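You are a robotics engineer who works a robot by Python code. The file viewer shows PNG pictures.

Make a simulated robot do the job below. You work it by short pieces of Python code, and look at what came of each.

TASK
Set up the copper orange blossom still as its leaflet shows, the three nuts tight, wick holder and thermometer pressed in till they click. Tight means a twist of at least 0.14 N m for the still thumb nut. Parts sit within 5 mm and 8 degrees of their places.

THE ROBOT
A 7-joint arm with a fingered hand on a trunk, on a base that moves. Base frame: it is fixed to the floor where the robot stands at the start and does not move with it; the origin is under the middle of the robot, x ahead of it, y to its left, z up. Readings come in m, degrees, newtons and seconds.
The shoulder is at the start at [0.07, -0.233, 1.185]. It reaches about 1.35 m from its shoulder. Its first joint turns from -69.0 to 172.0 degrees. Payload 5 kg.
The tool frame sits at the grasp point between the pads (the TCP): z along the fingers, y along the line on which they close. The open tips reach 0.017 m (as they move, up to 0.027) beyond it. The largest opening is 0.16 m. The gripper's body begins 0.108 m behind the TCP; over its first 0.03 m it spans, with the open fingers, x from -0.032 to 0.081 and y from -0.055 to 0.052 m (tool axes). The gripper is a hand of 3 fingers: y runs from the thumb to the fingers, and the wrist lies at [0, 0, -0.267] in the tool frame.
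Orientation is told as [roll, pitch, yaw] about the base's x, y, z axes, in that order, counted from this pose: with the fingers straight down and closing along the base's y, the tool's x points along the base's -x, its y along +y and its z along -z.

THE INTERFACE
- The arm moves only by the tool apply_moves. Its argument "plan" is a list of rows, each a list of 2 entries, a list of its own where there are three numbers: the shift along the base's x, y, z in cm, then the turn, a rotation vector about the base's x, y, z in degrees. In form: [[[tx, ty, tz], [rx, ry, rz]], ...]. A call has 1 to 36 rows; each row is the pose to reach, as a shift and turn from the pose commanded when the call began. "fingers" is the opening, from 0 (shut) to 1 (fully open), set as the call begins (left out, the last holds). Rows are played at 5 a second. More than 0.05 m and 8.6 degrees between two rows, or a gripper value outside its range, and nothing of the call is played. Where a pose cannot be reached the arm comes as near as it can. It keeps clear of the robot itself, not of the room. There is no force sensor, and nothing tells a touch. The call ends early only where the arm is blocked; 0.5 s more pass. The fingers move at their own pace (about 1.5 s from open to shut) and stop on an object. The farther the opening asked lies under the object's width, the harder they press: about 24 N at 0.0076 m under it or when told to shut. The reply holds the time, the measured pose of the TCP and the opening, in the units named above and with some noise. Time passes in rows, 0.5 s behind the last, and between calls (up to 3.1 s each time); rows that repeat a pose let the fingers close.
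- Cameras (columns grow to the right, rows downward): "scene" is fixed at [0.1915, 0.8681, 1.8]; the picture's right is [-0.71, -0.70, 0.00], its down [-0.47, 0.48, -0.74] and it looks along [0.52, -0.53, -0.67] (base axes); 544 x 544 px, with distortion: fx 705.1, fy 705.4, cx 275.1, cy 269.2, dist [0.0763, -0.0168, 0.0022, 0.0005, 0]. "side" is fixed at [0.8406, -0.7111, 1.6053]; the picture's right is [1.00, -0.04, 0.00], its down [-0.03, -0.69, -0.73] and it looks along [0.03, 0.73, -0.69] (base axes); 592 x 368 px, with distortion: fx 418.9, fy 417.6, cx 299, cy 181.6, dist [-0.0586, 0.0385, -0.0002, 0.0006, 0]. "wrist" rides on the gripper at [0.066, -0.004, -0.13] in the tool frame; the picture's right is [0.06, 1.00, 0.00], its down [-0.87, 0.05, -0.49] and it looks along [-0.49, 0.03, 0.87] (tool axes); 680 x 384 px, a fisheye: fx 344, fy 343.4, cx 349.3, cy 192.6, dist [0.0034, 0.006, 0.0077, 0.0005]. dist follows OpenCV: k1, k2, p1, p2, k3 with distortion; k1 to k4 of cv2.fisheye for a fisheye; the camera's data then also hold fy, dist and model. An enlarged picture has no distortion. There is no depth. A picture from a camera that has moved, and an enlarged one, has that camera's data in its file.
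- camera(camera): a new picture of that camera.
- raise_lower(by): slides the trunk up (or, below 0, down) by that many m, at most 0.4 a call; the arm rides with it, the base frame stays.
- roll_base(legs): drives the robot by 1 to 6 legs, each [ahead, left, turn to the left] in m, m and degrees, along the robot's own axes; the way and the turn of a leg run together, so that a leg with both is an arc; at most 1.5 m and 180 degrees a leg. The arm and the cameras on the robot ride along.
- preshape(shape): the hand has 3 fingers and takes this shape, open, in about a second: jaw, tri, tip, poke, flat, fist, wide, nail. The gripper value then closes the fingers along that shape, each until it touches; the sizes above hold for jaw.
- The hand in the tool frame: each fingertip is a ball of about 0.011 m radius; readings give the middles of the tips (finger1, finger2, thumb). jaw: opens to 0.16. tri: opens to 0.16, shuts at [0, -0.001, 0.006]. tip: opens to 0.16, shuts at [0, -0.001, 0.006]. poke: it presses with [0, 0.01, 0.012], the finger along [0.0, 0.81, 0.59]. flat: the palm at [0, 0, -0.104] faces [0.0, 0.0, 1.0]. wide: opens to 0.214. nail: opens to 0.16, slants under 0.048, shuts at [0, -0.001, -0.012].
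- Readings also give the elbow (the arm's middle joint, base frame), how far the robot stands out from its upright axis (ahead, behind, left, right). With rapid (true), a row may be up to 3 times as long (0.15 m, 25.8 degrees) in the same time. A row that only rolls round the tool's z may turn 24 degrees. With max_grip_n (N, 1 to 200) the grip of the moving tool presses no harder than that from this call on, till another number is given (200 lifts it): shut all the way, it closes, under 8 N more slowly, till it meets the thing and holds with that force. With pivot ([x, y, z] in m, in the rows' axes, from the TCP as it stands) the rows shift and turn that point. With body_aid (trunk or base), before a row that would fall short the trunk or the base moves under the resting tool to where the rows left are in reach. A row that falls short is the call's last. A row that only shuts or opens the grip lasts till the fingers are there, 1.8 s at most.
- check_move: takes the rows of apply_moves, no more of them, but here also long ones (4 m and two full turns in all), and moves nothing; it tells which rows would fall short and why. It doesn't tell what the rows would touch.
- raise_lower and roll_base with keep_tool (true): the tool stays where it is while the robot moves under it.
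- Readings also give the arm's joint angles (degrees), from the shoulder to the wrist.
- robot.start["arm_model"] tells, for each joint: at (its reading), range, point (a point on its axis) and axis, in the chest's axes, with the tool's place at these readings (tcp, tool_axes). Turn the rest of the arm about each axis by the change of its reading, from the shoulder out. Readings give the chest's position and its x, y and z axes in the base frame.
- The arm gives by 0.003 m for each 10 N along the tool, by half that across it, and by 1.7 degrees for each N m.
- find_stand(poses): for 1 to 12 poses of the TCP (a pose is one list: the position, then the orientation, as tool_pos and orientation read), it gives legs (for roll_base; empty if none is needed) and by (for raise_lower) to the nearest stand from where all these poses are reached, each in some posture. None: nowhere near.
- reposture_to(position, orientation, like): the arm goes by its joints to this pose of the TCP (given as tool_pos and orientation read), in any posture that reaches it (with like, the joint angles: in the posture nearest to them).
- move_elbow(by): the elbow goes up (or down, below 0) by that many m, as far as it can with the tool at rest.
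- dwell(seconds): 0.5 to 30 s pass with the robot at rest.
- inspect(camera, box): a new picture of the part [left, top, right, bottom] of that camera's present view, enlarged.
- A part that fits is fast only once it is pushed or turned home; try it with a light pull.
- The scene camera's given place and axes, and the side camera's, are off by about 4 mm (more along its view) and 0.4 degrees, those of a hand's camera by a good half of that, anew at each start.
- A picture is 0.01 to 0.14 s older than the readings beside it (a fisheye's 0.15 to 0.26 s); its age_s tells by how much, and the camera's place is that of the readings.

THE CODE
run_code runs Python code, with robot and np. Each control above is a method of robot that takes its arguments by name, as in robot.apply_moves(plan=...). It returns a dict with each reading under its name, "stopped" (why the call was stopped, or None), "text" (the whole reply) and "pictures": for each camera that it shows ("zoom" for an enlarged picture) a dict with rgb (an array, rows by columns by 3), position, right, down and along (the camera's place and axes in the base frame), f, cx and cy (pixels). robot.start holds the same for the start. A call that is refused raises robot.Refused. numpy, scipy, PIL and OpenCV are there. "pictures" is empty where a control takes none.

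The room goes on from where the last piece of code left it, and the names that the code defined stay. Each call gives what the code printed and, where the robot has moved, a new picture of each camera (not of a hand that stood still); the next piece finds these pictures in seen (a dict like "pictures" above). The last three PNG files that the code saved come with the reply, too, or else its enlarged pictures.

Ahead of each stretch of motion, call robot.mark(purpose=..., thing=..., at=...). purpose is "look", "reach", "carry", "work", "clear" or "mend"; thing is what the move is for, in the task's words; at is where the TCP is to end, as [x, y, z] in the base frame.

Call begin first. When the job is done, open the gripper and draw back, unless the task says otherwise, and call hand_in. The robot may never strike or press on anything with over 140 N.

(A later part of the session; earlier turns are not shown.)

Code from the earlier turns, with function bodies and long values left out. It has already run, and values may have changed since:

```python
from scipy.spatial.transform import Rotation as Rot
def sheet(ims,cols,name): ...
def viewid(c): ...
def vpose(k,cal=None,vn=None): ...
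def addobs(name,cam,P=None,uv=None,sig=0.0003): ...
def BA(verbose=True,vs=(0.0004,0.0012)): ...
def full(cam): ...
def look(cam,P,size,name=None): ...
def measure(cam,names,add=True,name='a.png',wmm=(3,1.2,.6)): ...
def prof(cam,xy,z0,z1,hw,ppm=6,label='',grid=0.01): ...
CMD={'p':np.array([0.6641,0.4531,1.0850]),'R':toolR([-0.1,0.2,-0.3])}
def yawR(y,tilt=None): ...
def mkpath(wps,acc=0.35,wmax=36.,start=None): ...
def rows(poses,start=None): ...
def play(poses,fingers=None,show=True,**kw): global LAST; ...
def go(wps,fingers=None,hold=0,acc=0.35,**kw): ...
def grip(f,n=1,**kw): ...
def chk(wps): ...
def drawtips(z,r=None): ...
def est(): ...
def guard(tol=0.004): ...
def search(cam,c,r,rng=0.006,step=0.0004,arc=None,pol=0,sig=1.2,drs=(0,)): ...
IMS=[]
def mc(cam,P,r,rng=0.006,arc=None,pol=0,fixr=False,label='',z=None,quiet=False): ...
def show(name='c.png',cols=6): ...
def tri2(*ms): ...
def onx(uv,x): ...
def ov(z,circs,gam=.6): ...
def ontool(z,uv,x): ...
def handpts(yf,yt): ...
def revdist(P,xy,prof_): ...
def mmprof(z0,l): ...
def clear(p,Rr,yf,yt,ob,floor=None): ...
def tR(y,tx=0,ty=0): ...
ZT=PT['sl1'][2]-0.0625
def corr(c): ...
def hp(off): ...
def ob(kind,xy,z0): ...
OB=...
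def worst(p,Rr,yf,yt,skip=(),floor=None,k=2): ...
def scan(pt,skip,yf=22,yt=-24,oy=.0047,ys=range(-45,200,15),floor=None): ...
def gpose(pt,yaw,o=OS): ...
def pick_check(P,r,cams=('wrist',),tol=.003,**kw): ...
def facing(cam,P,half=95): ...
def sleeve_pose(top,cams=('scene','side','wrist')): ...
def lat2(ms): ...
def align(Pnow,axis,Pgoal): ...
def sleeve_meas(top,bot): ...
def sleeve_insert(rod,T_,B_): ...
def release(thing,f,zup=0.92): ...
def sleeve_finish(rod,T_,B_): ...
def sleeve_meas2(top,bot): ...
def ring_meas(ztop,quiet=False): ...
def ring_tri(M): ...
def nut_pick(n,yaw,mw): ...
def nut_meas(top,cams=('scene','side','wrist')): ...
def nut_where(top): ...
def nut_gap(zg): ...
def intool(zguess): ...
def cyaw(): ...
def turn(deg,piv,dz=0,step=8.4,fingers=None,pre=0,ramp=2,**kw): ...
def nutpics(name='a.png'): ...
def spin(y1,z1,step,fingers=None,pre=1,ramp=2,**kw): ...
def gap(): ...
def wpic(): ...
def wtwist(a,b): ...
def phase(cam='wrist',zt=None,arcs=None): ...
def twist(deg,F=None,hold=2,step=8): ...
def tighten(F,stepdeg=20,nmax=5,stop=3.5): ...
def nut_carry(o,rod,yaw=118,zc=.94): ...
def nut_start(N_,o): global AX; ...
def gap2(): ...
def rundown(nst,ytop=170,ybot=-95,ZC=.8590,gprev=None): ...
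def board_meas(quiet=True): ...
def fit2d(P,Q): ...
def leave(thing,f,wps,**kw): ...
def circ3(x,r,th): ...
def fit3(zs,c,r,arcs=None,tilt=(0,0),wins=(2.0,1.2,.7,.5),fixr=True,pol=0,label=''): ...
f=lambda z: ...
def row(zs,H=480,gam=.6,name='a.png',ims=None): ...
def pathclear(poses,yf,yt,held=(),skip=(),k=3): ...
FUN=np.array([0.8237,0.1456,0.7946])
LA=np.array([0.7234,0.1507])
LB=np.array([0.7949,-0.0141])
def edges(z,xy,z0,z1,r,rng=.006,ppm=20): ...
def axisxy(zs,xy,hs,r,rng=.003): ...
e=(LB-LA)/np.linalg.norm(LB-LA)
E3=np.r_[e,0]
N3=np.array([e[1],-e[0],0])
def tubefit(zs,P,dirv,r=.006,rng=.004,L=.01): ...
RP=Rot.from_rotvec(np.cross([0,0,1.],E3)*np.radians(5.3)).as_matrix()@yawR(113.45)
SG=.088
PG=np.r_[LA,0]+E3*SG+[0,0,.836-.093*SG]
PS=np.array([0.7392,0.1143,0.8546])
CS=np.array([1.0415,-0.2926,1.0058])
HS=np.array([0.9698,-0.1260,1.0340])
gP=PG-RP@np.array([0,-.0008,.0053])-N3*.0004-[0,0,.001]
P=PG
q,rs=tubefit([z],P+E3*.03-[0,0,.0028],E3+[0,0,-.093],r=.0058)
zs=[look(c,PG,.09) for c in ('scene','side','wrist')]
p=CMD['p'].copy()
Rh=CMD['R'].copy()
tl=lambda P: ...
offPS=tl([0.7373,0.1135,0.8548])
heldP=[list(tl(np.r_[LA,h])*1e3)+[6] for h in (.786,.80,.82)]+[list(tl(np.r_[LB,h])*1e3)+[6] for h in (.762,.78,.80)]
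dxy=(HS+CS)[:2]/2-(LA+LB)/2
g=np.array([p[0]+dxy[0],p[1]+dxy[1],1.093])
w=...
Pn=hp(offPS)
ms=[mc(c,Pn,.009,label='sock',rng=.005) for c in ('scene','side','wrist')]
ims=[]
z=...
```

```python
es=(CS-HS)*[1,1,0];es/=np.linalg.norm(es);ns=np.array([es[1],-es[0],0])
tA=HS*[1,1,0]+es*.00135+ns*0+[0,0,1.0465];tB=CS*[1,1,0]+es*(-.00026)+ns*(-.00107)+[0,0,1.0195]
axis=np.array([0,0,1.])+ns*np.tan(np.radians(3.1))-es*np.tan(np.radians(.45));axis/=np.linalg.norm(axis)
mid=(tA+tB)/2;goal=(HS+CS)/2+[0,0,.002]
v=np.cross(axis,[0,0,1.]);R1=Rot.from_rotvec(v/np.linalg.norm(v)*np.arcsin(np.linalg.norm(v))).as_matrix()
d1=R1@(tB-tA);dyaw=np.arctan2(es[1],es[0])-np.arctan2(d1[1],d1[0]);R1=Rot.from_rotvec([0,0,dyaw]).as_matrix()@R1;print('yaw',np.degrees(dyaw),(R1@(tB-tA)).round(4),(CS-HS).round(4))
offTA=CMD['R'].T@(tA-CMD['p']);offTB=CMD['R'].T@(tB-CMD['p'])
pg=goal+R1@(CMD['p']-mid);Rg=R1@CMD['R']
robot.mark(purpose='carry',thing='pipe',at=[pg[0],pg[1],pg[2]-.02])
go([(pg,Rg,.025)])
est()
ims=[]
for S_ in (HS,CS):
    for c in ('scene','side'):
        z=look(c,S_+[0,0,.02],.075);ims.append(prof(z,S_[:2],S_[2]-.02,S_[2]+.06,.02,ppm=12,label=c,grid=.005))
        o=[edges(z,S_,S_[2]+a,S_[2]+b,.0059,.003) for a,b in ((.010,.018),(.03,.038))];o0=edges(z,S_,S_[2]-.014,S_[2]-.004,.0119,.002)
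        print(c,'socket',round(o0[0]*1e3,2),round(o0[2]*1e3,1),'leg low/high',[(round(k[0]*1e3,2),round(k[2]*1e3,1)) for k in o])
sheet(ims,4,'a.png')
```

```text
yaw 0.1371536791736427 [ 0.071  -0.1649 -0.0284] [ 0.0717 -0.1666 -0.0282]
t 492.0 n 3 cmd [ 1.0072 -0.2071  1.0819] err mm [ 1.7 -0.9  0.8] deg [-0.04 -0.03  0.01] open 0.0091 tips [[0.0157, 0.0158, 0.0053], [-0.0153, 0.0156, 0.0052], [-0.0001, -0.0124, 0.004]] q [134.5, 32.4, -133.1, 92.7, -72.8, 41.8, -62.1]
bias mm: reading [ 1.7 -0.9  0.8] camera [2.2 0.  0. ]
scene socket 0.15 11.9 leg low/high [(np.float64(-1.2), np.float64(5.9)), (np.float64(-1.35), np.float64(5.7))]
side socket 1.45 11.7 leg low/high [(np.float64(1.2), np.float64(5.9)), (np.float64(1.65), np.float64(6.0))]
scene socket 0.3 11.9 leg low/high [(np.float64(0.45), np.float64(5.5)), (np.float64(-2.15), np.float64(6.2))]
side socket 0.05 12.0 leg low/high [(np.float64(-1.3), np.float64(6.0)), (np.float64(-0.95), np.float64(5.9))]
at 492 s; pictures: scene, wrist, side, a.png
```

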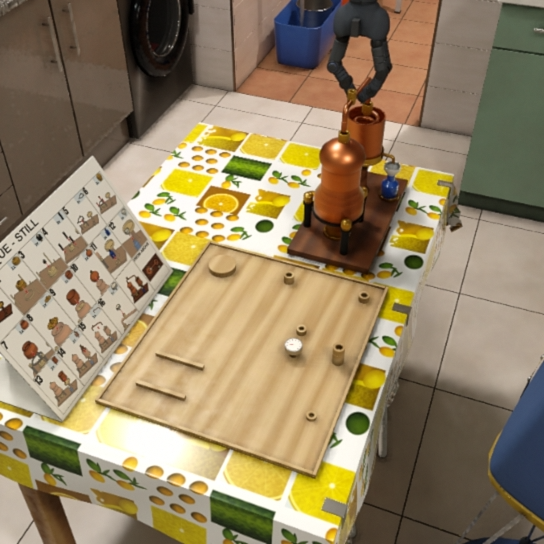

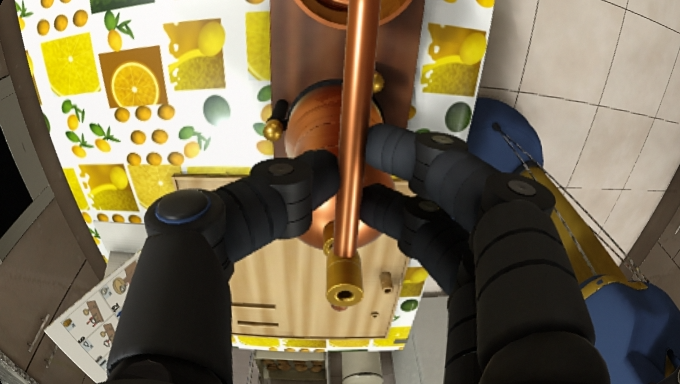

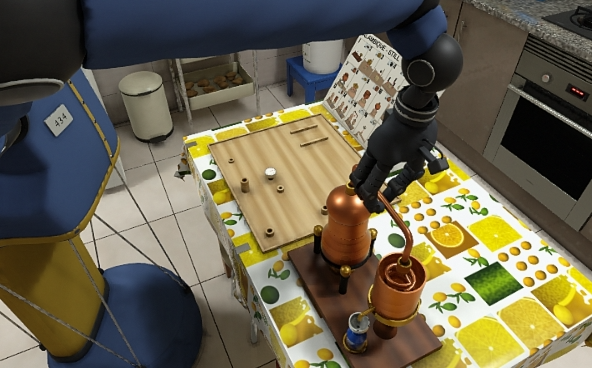

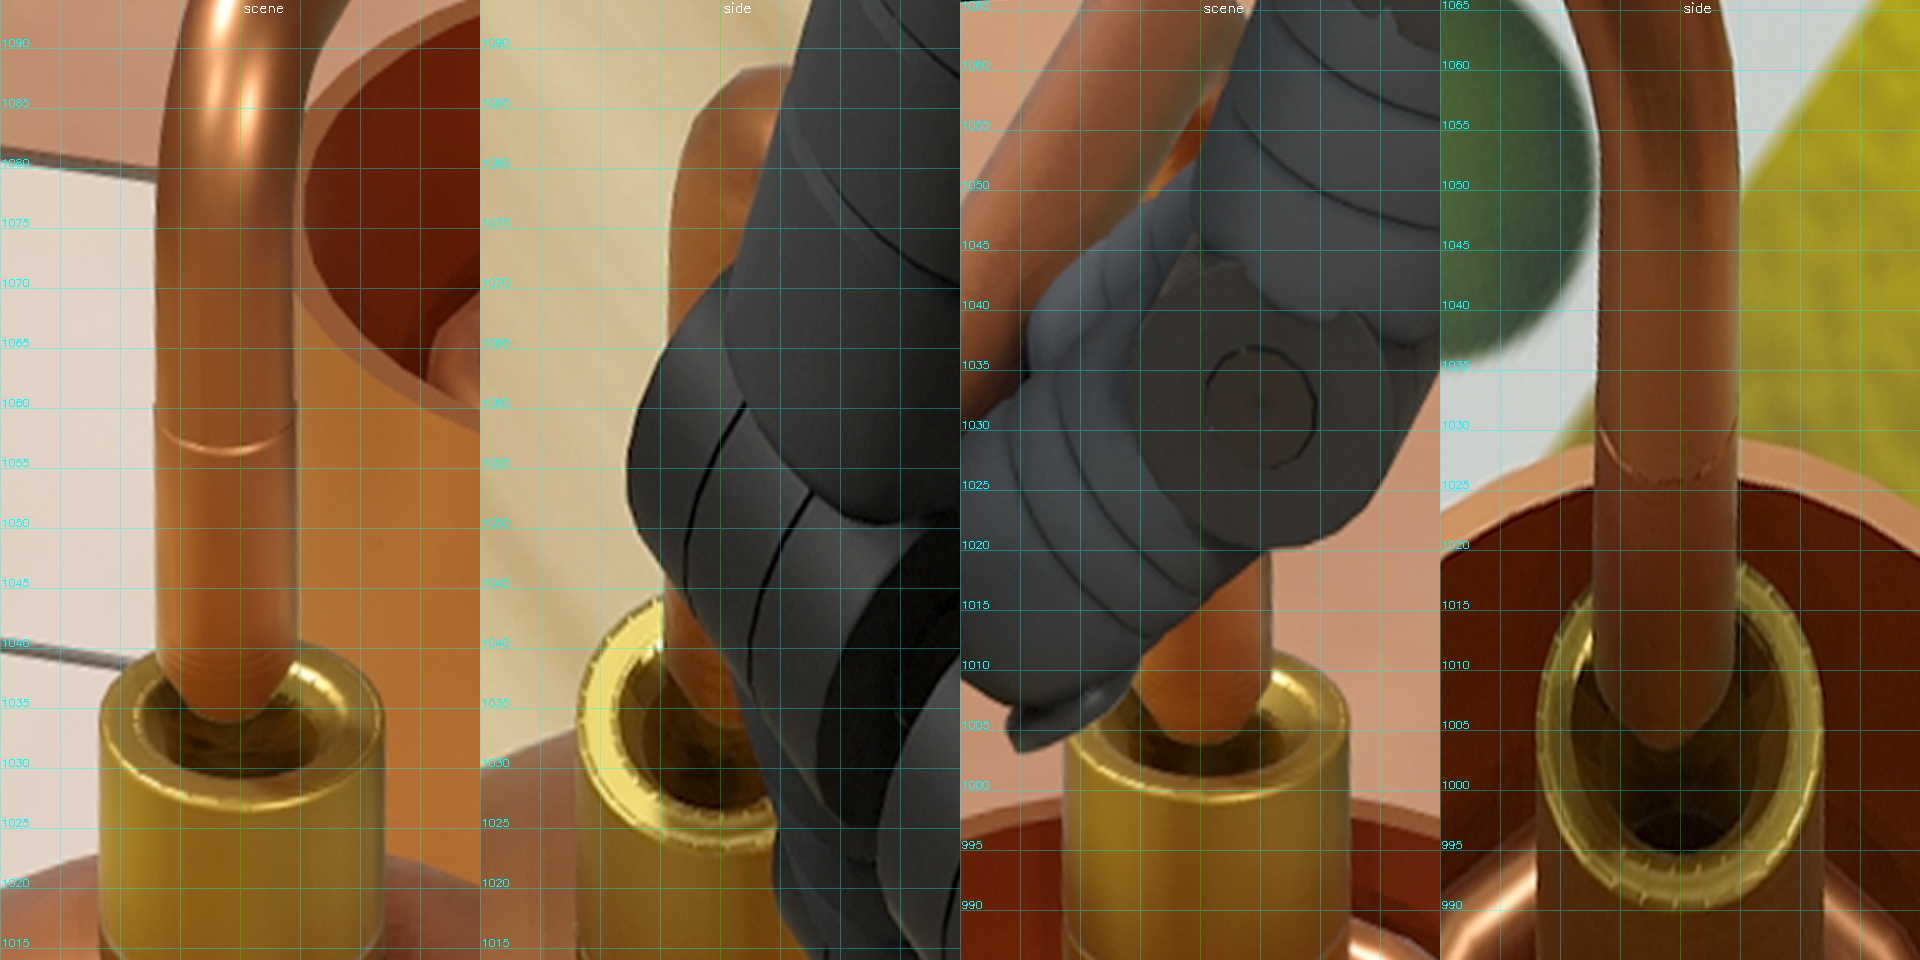

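```python
R1=Rot.from_rotvec([0,0,np.radians(.46)]).as_matrix()
pg=CMD['p']+es*.0004+ns*.0007;Rg=R1@CMD['R'];zP0=CMD['p'][2]
def sockz(P):
    z=look('scene',P,.04);m=mc('scene',P,.009,label='sock',rng=.005,z=z);
    d=(m[1]-z['position']);t=((np.r_[HS[:2],0]+es*.0397-z['position'])[:2]@d[:2])/(d[:2]@d[:2]);q=z['position']+d*t;print('socket top',q.round(4),'lat mm',round((q-HS)@ns*1e3,2));return q
q0=sockz(np.r_[HS[:2],1.1045]+es*.0397)
robot.mark(purpose='carry',thing='pipe',at=[pg[0],pg[1],pg[2]-.019])
go([(pg-[0,0,.001],Rg,.012,.001),(pg-[0,0,.019],None,.018)])
est()
q1=sockz(q0-[0,0,.018])
ms=[mc('scene',S_,.0118,label='s',rng=.003,arc=facing('scene',S_,100)) for S_ in (HS,CS)]
show()
ims=[]
for S_ in (HS,CS):
    for c in ('scene','side'):
        z=look(c,S_+[0,0,.01],.075);ims.append(prof(z,S_[:2],S_[2]-.025,S_[2]+.04,.02,ppm=12,label=c,grid=.005))
sheet(ims,4,'a.png')
```

```text
scene sock d mm [ 3.86 -2.68] r 8.82 res 0.06
socket top [ 0.9866 -0.1616  1.1069] lat mm -1.36
t 493.3 n 6 cmd [ 1.0067 -0.2077  1.0629] err mm [ 2.5 -0.3  1.4] deg [0.14 0.05 0.05] open 0.0091 tips [[0.0157, 0.0158, 0.0053], [-0.0153, 0.0163, 0.005], [-0.0001, -0.0124, 0.004]] q [133.3, 33.0, -132.9, 93.4, -71.9, 40.5, -61.9]
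bias mm: reading [ 2.5 -0.3  1.4] camera [1.8 1.1 1.2]
scene sock d mm [ 0.45 -2.76] r 8.78 res 0.05
socket top [ 0.9855 -0.1624  1.0902] lat mm -0.07
scene s d mm [-0.12 -0.95] r 11.68 res 0.05
scene s d mm [-1.83 -3.8 ] r 11.25 res 0.11
at 493 s; pictures: scene, wrist, side, c.png, a.png
```

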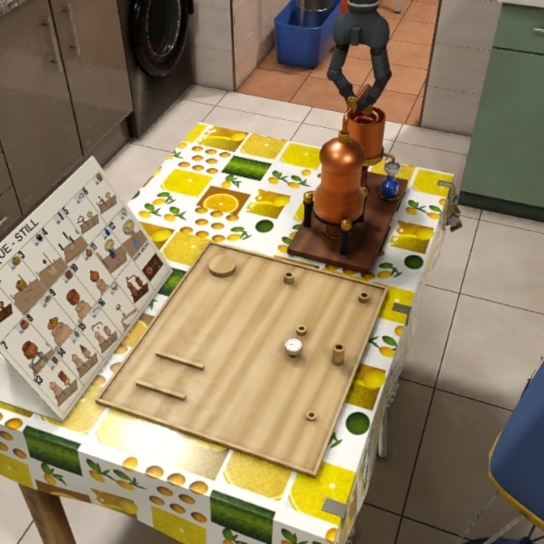

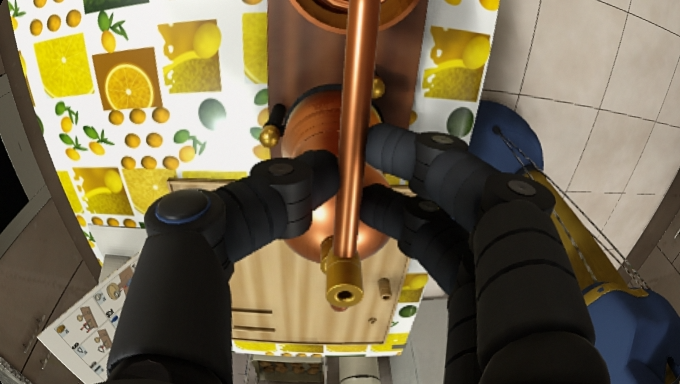

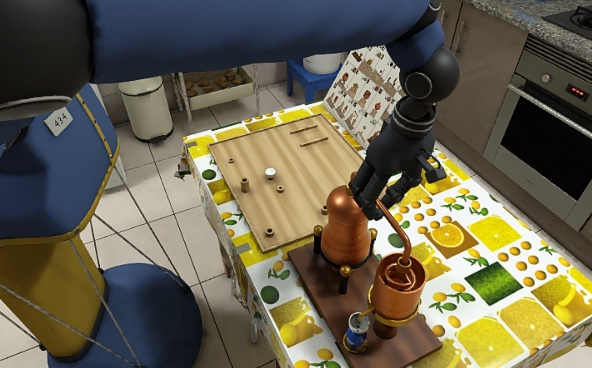

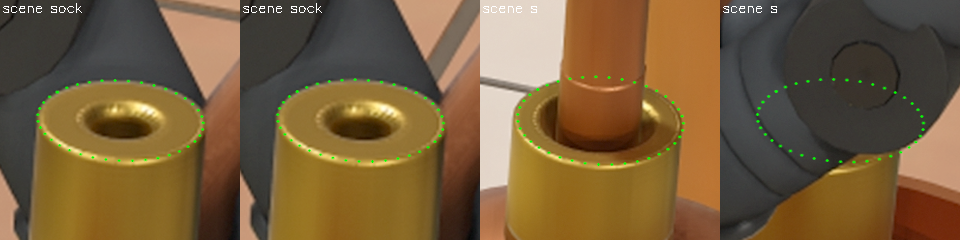

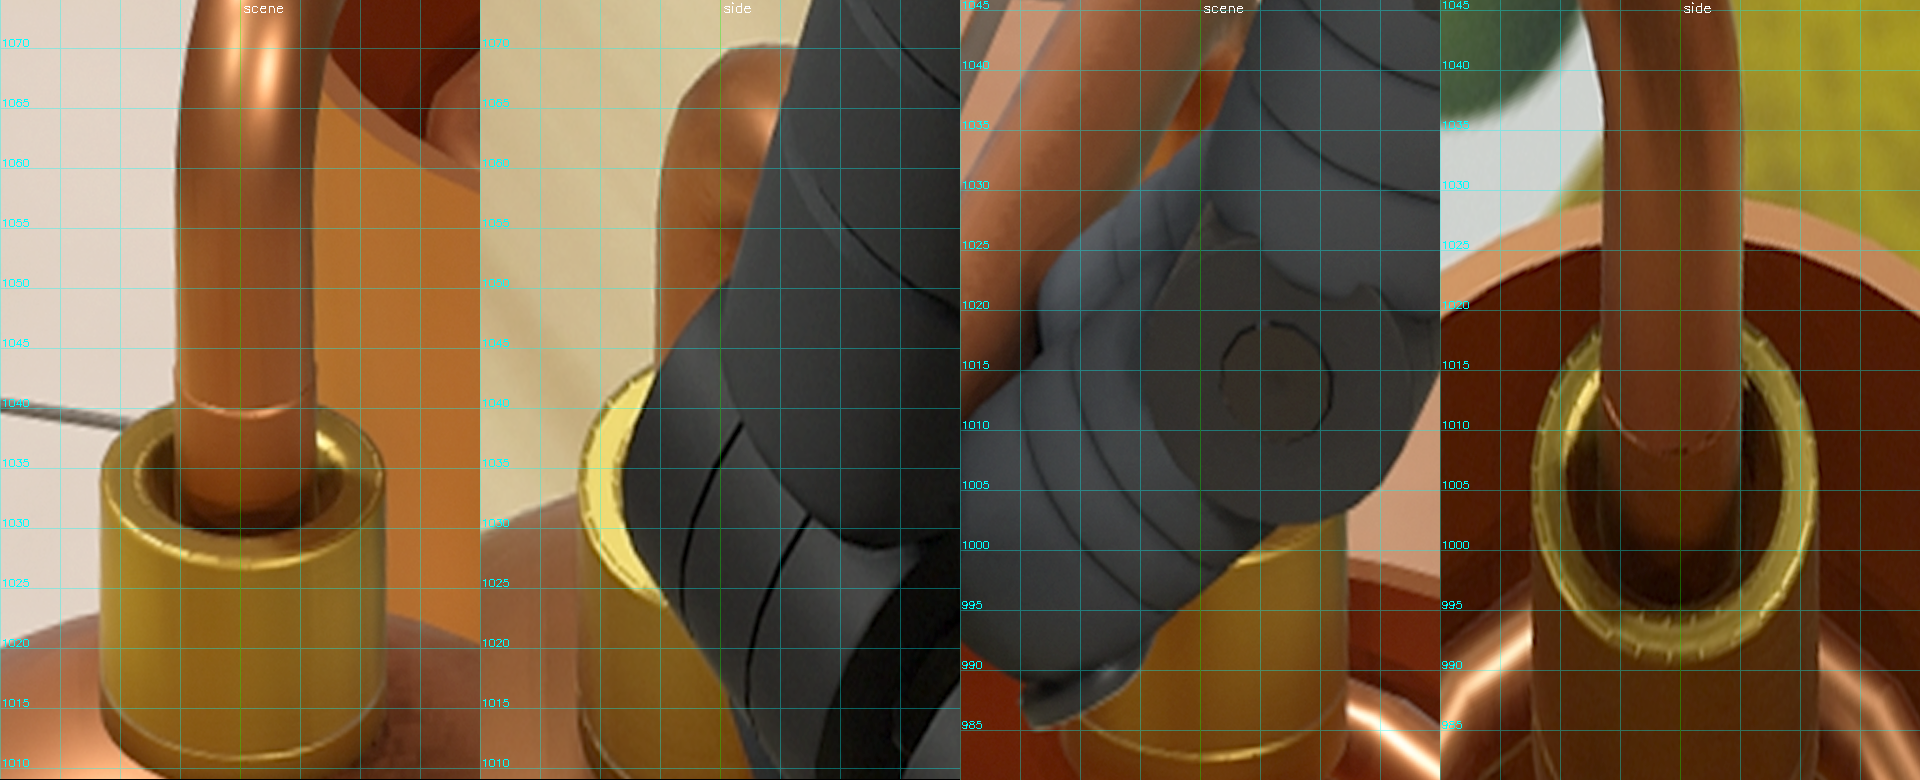

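```python
p=CMD['p'].copy()
robot.mark(purpose='work',thing='pipe',at=[p[0],p[1],p[2]-.0025])
go([(p-[0,0,.0025],None,.02)])
est()
q2=sockz(q1)
IMS.clear()
ims=[]
for S_,c in ((HS,'scene'),(CS,'side')):
    z=look(c,S_+[0,0,.01],.075);ims.append(prof(z,S_[:2],S_[2]-.025,S_[2]+.04,.02,ppm=12,label=c,grid=.005))
sheet(ims,4,'a.png')
TH=np.array([0.7957,0.1986,0.7852])
ms=[mc(c,TH,.0163,label='thermo',rng=.003) for c in ('scene','side')];print(tri2(*ms),lat2(ms));IMS.clear()
zs=[look(c,TH-[0,0,.012],.06) for c in ('scene','side')]
sheet([prof(z,TH[:2],0.745,0.805,.025,ppm=14,grid=.005) for z in zs],2,'b.png')
```

```text
t 494.0 n 1 cmd [ 1.0067 -0.2077  1.0604] err mm [ 2.1 -0.6  3.5] deg [0.14 0.05 0.05] open 0.0091 tips [[0.0157, 0.0158, 0.0053], [-0.0151, 0.0147, 0.0053], [-0.0001, -0.0124, 0.004]] q [133.2, 33.0, -132.9, 93.4, -71.9, 40.4, -61.9]
bias mm: reading [ 2.1 -0.6  3.5] camera [1.3 0.8 3.3]
scene sock d mm [-0.84  0.89] r 8.79 res 0.05
socket top [ 0.9855 -0.1625  1.0896] lat mm 0.05
scene thermo d mm [-1.13  0.56] r 16.66 res 0.06
side thermo d mm [-0.96 -1.45] r 16.03 res 0.1
(array([0.79490434, 0.19845854, 0.78417921]), array([0.25, 0.25])) [0.79464571 0.19907142]
at 494 s; pictures: scene, wrist, side, a.png, b.png
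```

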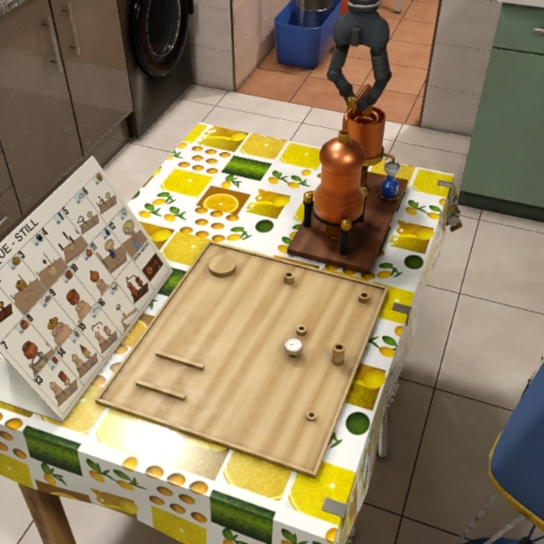

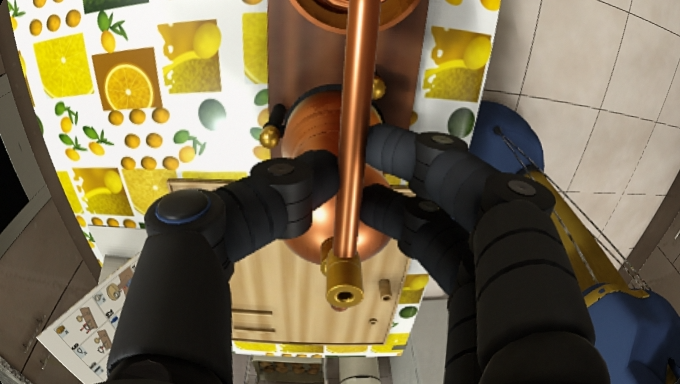

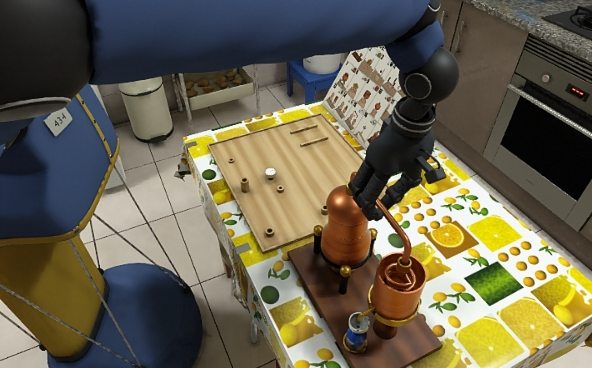

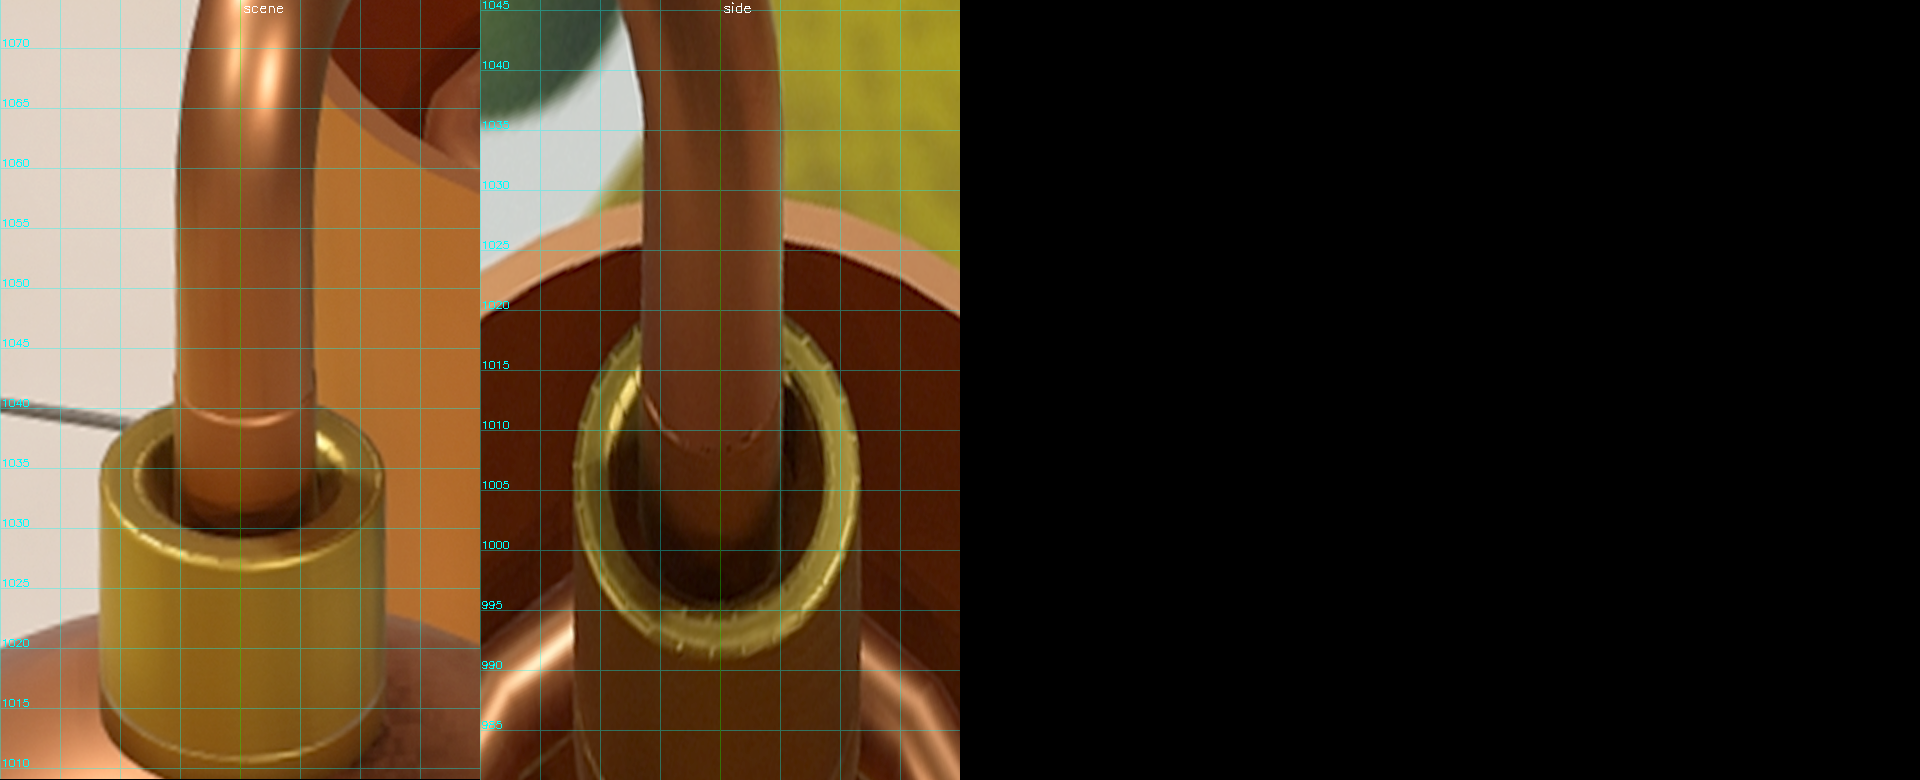

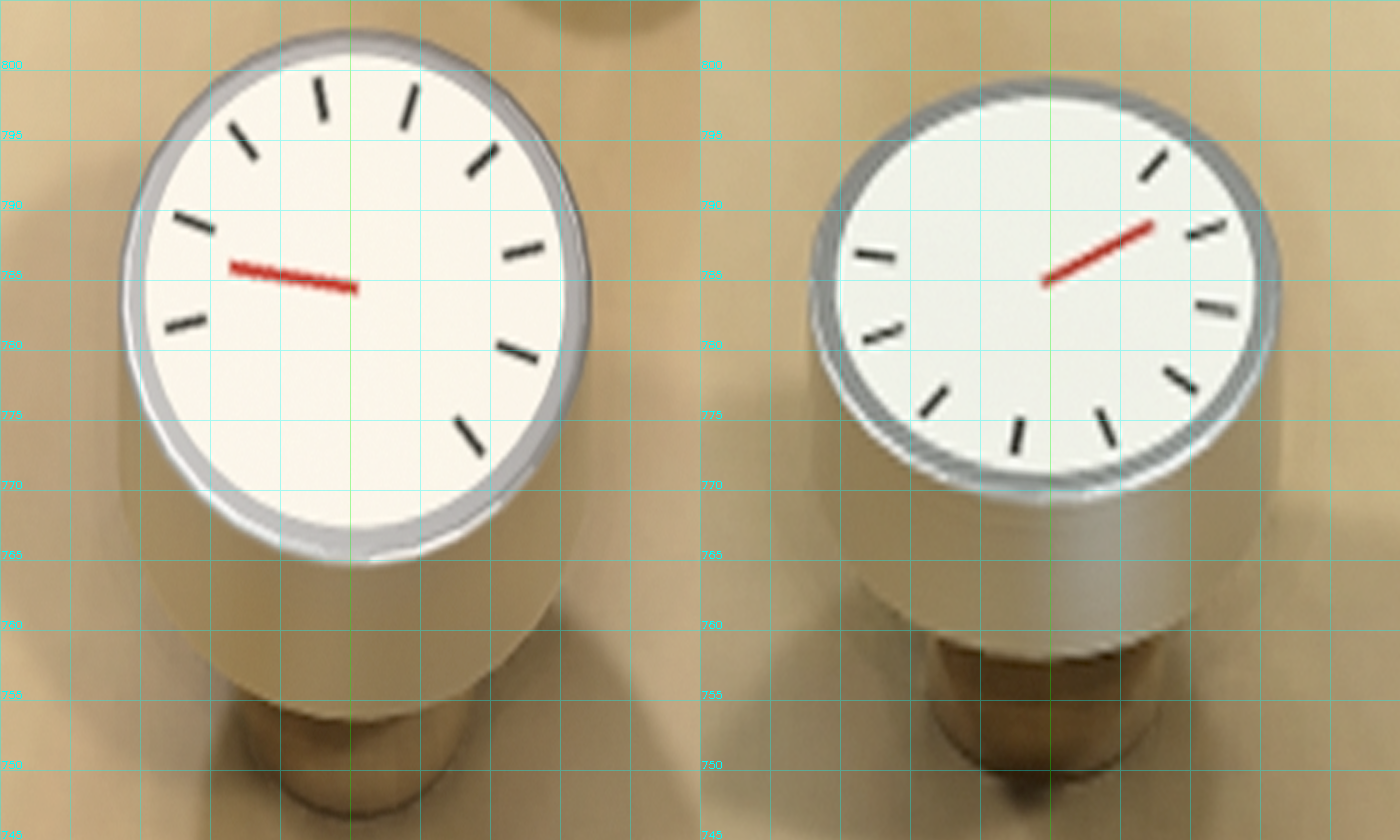

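```python
for k in range(19):
    s=k*.01;zt_=1.0896 if k==4 else 1.0768-.093*s;r_=.009 if k==4 else .006
    OB['pipe%d'%k]=((HS+es*s)[:2],[(0,zt_-.03),(r_,zt_-.029999),(r_,zt_),(0,zt_+1e-6)])
OB['hF']=(FUN[:2].copy(),[(0,ZT),(.0105,ZT+1e-6),(.0105,.769),(0,.769001)]);OB['hA']=(LA.copy(),[(0,ZT),(.012,ZT+1e-6),(.012,.797),(0,.797001)])
TH=np.array([0.7953,0.1988,0.7848]);YT=14
gT=gpose([TH[0]-.001,TH[1]+.001,.7787],YT,np.array([0,.002,.005]))
print(worst(gT,yawR(YT),32,-34,k=4,floor=ZT))
p=CMD['p'].copy()
release('pipe',.28,1.13)
robot.mark(purpose='reach',thing='thermometer',at=gT.tolist())
w=[([p[0],p[1],1.08],None,.08,.005),([p[0],p[1],1.135],None,.15,.025),([0.885,-0.05,1.125],80,.22,.08),([gT[0],gT[1],0.92],YT,.25,.05),([gT[0],gT[1],0.818],None,.14)]
assert pathclear(mkpath(w),33,-35,k=4)>5
chk(w)
go(w,max_grip_n=22)
est()
ms=[mc(c,TH,.015,label='thermo',rng=.004) for c in ('scene','side','wrist')]
Pn=np.array([0.9855,-0.1625,1.0896])
ms=[mc(c,Pn,.009,label='sock',rng=.004) for c in ('scene','side')];print(tri2(*ms),lat2(ms))
ms=[mc(c,Pn,.0045,label='sock in',rng=.002) for c in ('side',)]
show()
```

```text
[('thermo', 6.4), ('floor', 7.4), ('hF', 8.9), ('hA', 57.5)]
t 495.3 n 1 cmd [ 1.0067 -0.2077  1.0604] err mm [ 1.7 -0.5 -0.5] deg [0.14 0.05 0.05] open 0.0432 tips [[0.0146, 0.0329, 0.0064], [-0.0152, 0.0319, 0.0056], [-0.0002, -0.0341, 0.0053]] q [133.0, 33.1, -132.8, 93.7, -71.7, 40.1, -61.6]
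path clearance [('pipe10', 15.2), ('pipe11', 15.3), ('pipe7', 15.4), ('pipe8', 15.6)]
every row is in reach
fingertips at the last pose, as now bent (base frame): [[0.774, 0.226, 0.812], [0.803, 0.232, 0.812], [0.804, 0.164, 0.813]]
t 500.7 n 23 cmd [0.7948 0.1979 0.818 ] err mm [ 3.1 -0.8  0. ] deg [ 0.24 -0.15  0.2 ] open 0.0436 tips [[0.0146, 0.0329, 0.0064], [-0.0152, 0.0319, 0.0056], [-0.0002, -0.0341, 0.0053]] q [110.9, 6.0, -113.9, 114.9, -62.0, 9.8, 92.6]
bias mm: reading [ 3.1 -0.8  0. ] camera [ 1.8 -2.2 -0.1]
scene thermo d mm [-0.03 -0.22] r 14.99 res 0.03
side thermo d mm [-0.12 -0.2 ] r 14.88 res 0.04
wrist thermo d mm [-0.78 -1.29] r 15.71 res 0.07
scene sock d mm [-0.18  2.68] r 8.84 res 0.17
side sock d mm [ 0.17 -2.13] r 8.64 res 0.07
(array([ 0.98667701, -0.16223808,  1.08775751]), array([0.51, 0.51])) [ 0.98652782 -0.16137509]
side sock in d mm [ 0.41 -1.62] r 4.24 res 0.05
at 501 s; pictures: scene, wrist, side, c.png
```

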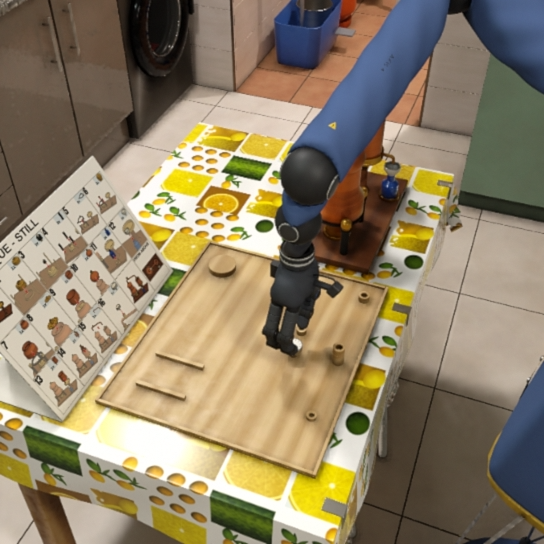

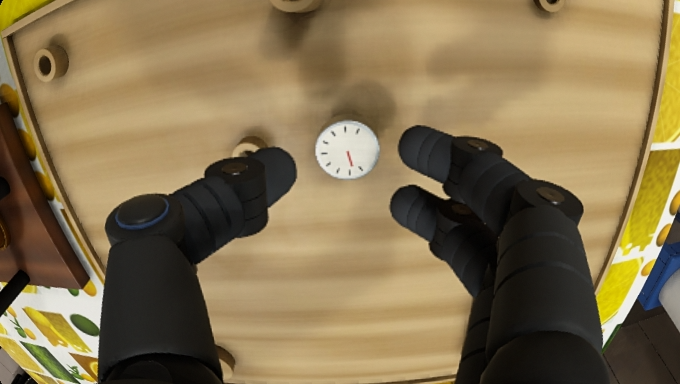

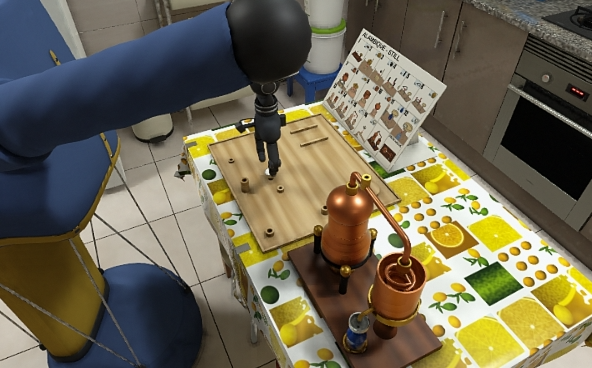

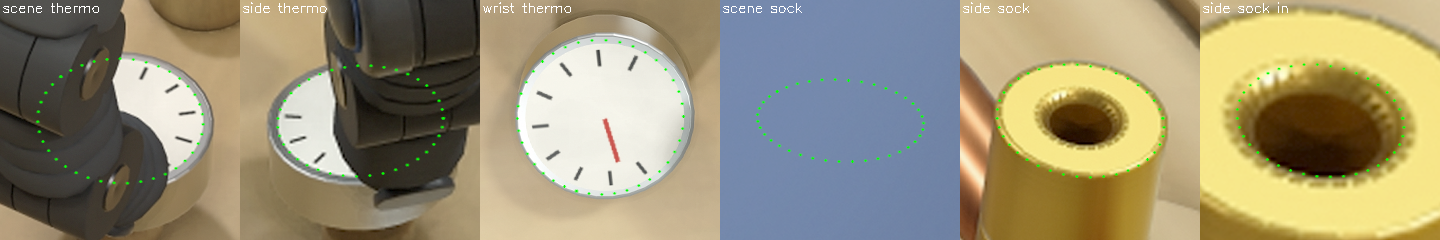

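```python
m=mc('wrist',TH-[0,0,.0005],.0166,label='thermo',rng=.003,fixr=True)
cw=m[1]
g=gpose([cw[0]-.0003,cw[1]+.0002,.7785],YT,np.array([0,.002,.005]));print(g)
assert np.linalg.norm(g[:2]-CMD['p'][:2])<.004
robot.mark(purpose='reach',thing='thermometer',at=g.tolist())
go([([g[0],g[1],.80],None,.07,.005),(g,None,.06)])
guard()
pick_check(cw,.0166,fixr=True)
grip(0,max_grip_n=22)
est()
m=mc('wrist',cw,.0166,label='thermo',rng=.004,fixr=True)
offT=CMD['R'].T@(m[1]-CMD['p']);print(offT)
show()
zs=[look(c,TH-[0,0,.005],.07) for c in ('scene','side','wrist')]
row(zs,640)
```

```text
wrist thermo d mm [-1.15 -0.61] r 16.6 res 0.06
[0.7943355 0.1964491 0.7835   ]
t 501.9 n 4 cmd [0.7943 0.1964 0.7835] err mm [2.2 0.1 0.6] deg [ 0.15 -0.17  0.2 ] open 0.0436 tips [[0.0146, 0.0329, 0.0064], [-0.0152, 0.0319, 0.0056], [-0.0002, -0.0341, 0.0053]] q [108.2, 5.5, -115.4, 114.2, -61.5, 6.9, 92.1]
wrist check d mm [-1.5   0.03] r 16.6 res 0.1
t 503.2 n 1 cmd [0.7943 0.1964 0.7835] err mm [ 0.9 -1.5  0.5] deg [ 0.15 -0.17  0.2 ] open 0.024 tips [[0.015, 0.0216, 0.0062], [-0.0149, 0.0232, 0.0055], [-0.0001, -0.0231, 0.0042]] q [108.1, 5.5, -115.4, 114.2, -61.4, 6.8, 92.1]
bias mm: reading [ 0.9 -1.5  0.5] camera [ 1.3 -1.3 -1.1]
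wrist thermo d mm [0.3  0.26] r 16.6 res 0.13
[-0.00059343  0.0019187  -0.0008    ]
at 503 s; pictures: scene, wrist, side, c.png, a.png
```

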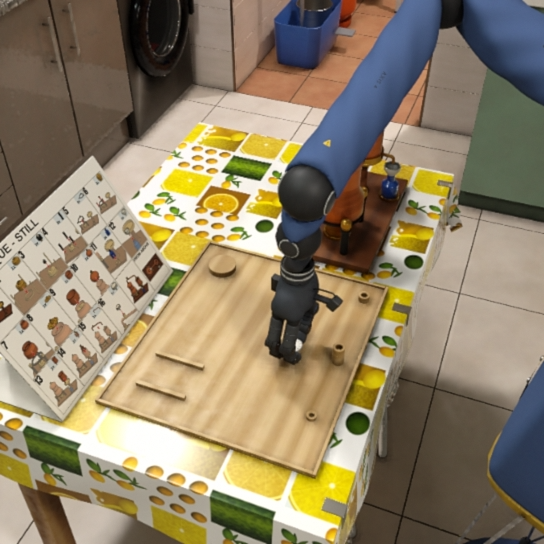

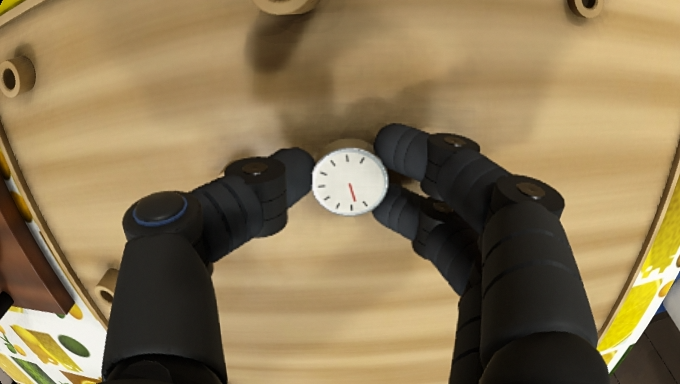

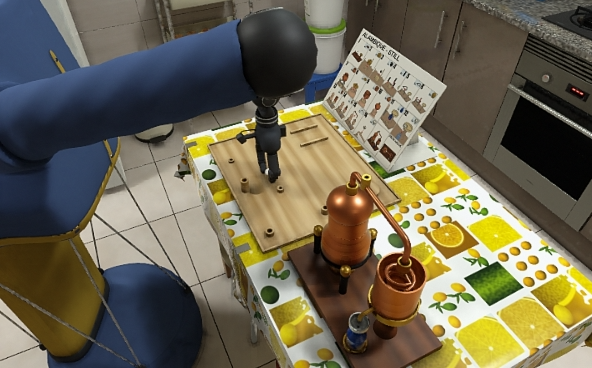

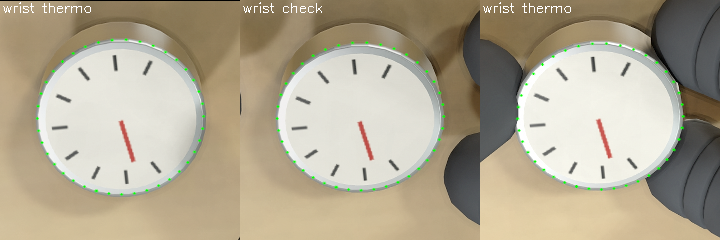

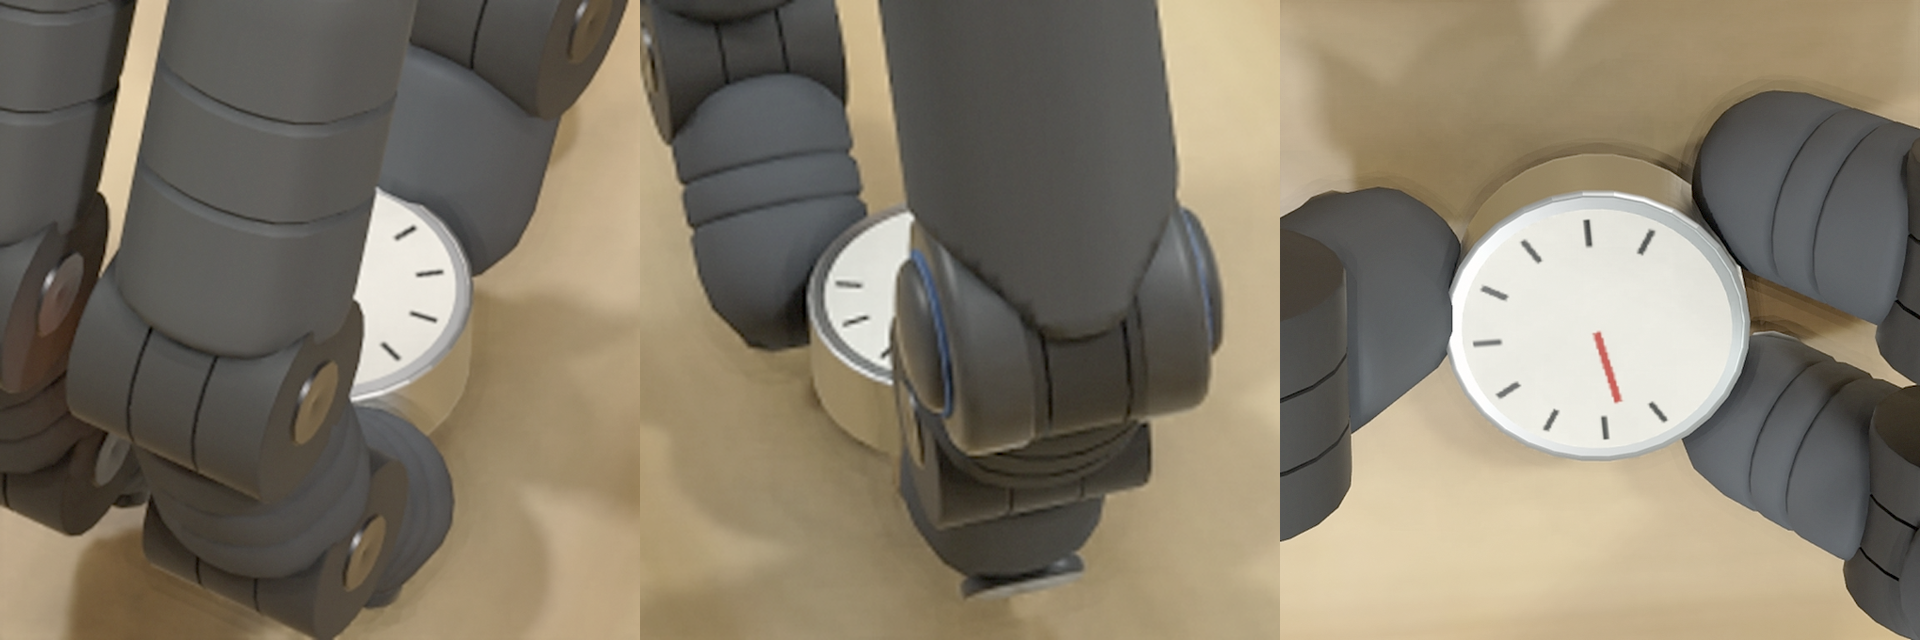

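```python
OB.pop('thermo')
p=CMD['p'].copy();YE=YT+90
TS=np.array([0.9857,-0.1625,1.088])
g=TS-yawR(YE)@offT;g=np.array([g[0]-.001,g[1],1.1225])
heldT=[[0,2,5,17],[0,2,24,3]]
robot.mark(purpose='carry',thing='thermometer',at=[g[0],g[1],1.099])
w=[([p[0],p[1],0.805],None,.05,.001),([p[0],p[1],1.0],30,.2,.1),([0.91,-0.03,1.15],80,.22,.08),([g[0],g[1],1.145],YE,.18,.012),(g,None,.06)]
assert pathclear(mkpath(w),23,-23,heldT,k=4)>4
chk(w)
go(w)
est()
ms=[mc(c,TS,.009,label='sock',rng=.004) for c in ('scene','side')];print(tri2(*ms),lat2(ms))
Tn=hp(offT)
zs=[look(c,Tn-[0,0,.018],.075) for c in ('scene','side')]+[look('wrist',Tn,.05)]
show()
row(None,640,ims=[prof(z,TS[:2],1.075,1.135,.03,ppm=11,grid=.005) for z in zs[:2]]+[zs[2]['rgb']])
```

```text
path clearance [('pipe4', 5.9), ('hF', 18.0), ('pipe3', 21.8), ('pipe5', 23.7)]
every row is in reach
fingertips at the last pose, as now bent (base frame): [[0.97, -0.183, 1.117], [0.962, -0.154, 1.117], [1.01, -0.158, 1.119]]
t 508.8 n 23 cmd [ 0.9867 -0.1626  1.1225] err mm [ 1.3 -0.5  0.8] deg [0.27 0.17 0.1 ] open 0.0239 tips [[0.015, 0.0214, 0.0058], [-0.0149, 0.0232, 0.0055], [-0.0001, -0.0231, 0.0042]] q [140.3, 29.1, -133.5, 98.8, -69.5, 39.6, -44.3]
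bias mm: reading [ 1.3 -0.5  0.8] camera [ 2.6  0.2 -0.6]
scene sock d mm [ 0.91 -2.41] r 8.98 res 0.06
side sock d mm [ 0.44 -0.44] r 8.59 res 0.05
(array([ 0.98584759, -0.16382763,  1.08877184]), array([0.07, 0.07])) [ 0.98586865 -0.16394995]
at 509 s; pictures: scene, wrist, side, c.png, a.png
```

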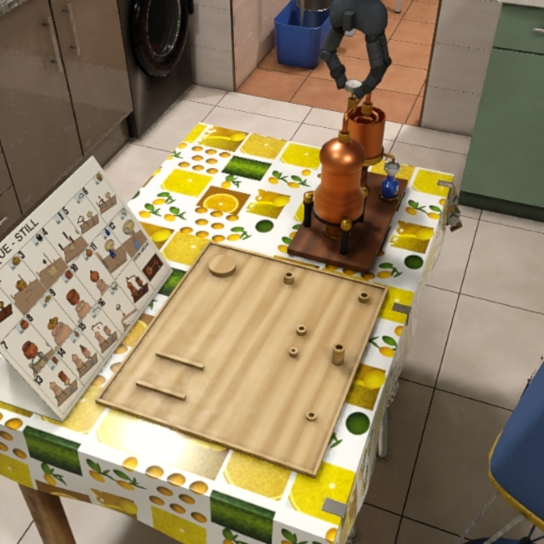

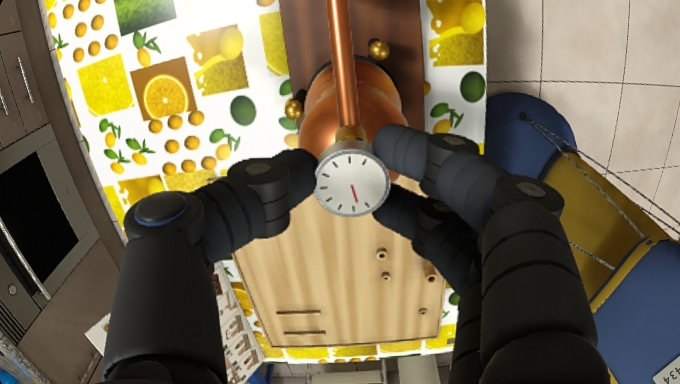

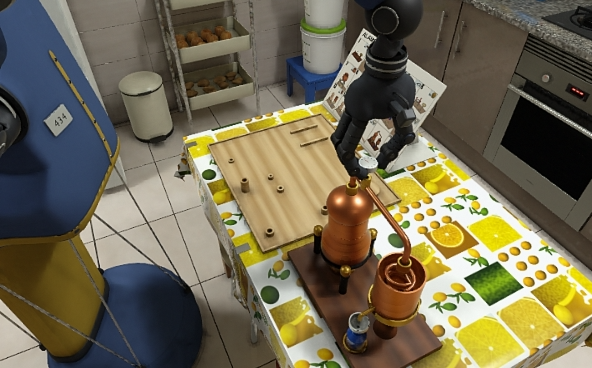

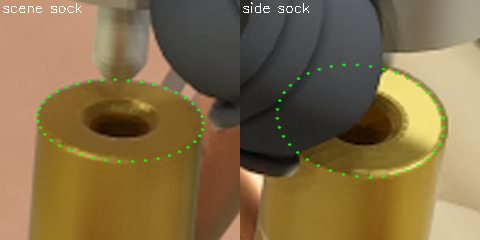

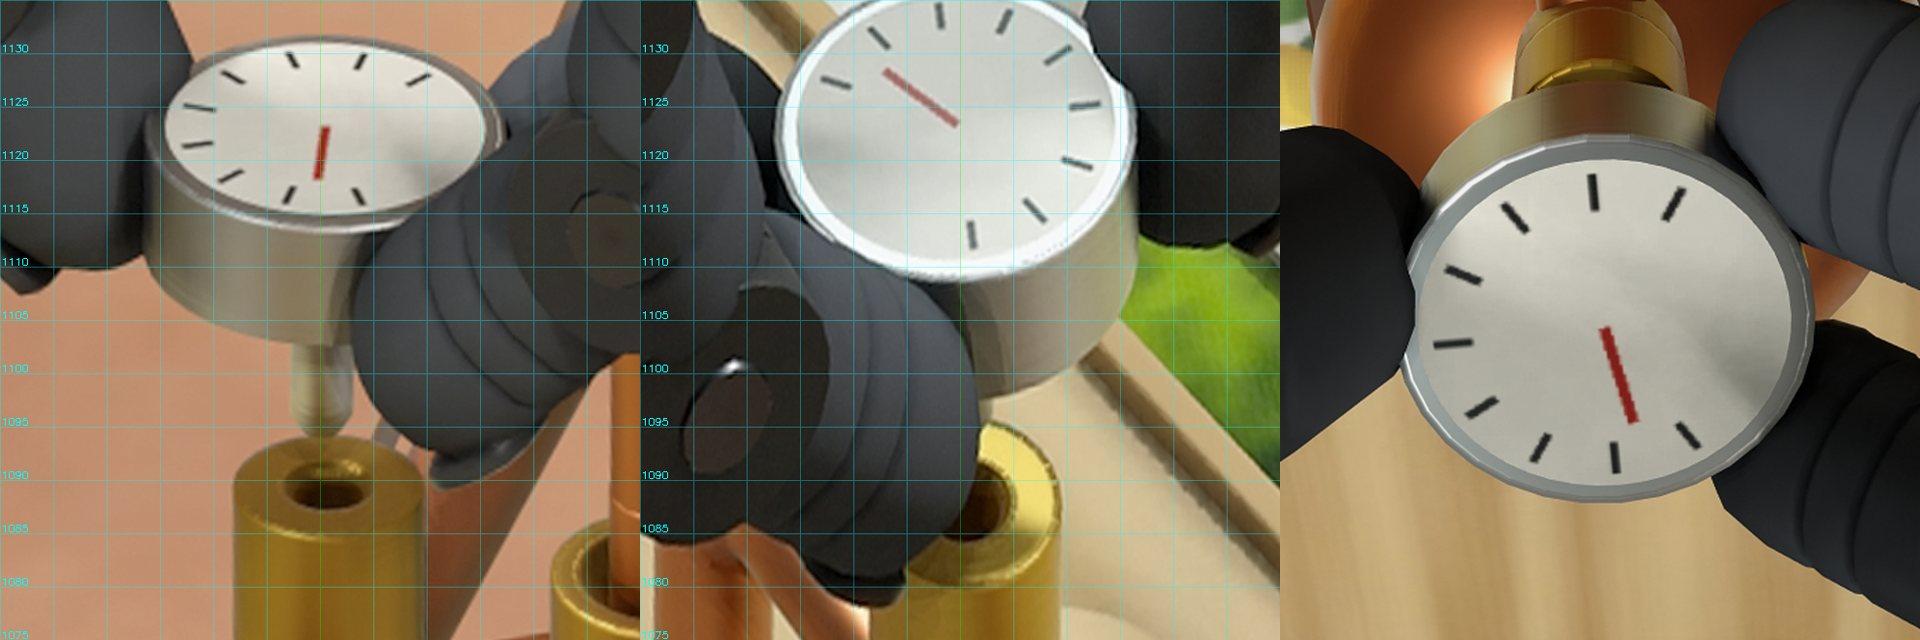

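```python
zs=[look(c,Tn-[0,0,.002],.05) for c in ('scene','side')]
c_,n_,r_=fit3(zs,np.array([0.9855,-0.1628,1.1228]),.015,wins=(.9,.6,.4),label='face');show(cols=3)
zs=[look(c,[TS[0],TS[1],1.092],.04) for c in ('scene','side')]
ee=edges(zs[0],TS,1.0975,1.101,.003,.002);print('stem scene',ee)
ee=edges(zs[0],TS,1.075,1.083,.009,.002);print('socket scene',ee)
ee=edges(zs[1],TS,1.068,1.076,.009,.002);print('socket side',ee)
ms=[mc('scene',np.array([0.9858,-0.1638,1.0888]),.0089,label='sock',rng=.002),mc('side',np.array([0.9858,-0.1638,1.0888]),.0089,label='sock',rng=.002,arc=[(-110,60)],fixr=True)];print(tri2(*ms),lat2(ms))
IMS.clear()
ims=[prof(z,TS[:2],1.065,1.11,.018,ppm=20,grid=.002) for z in zs];sheet(ims,2,'a.png')
```

```text
face centre [ 0.986  -0.1636  1.1225] normal [-0.023  0.007  1.   ] tilt deg 1.4 r 15.0 res 0.038
stem scene (np.float64(0.00039999999999999584), array([-0.79045607, -0.61251873]), np.float64(0.0032))
socket scene (np.float64(0.0008499999999999949), array([-0.79045607, -0.61251873]), np.float64(0.009))
socket side (np.float64(0.00034999999999999615), array([ 0.96701479, -0.25472022]), np.float64(0.009))
scene sock d mm [-0.05  0.  ] r 8.95 res 0.05
side sock d mm [0.27 0.38] r 8.9 res 0.04
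(array([ 0.98586194, -0.16370572,  1.08892472]), array([0.18, 0.18])) [ 0.98591421 -0.16400942]
at 509 s; pictures: c.png, a.png
```

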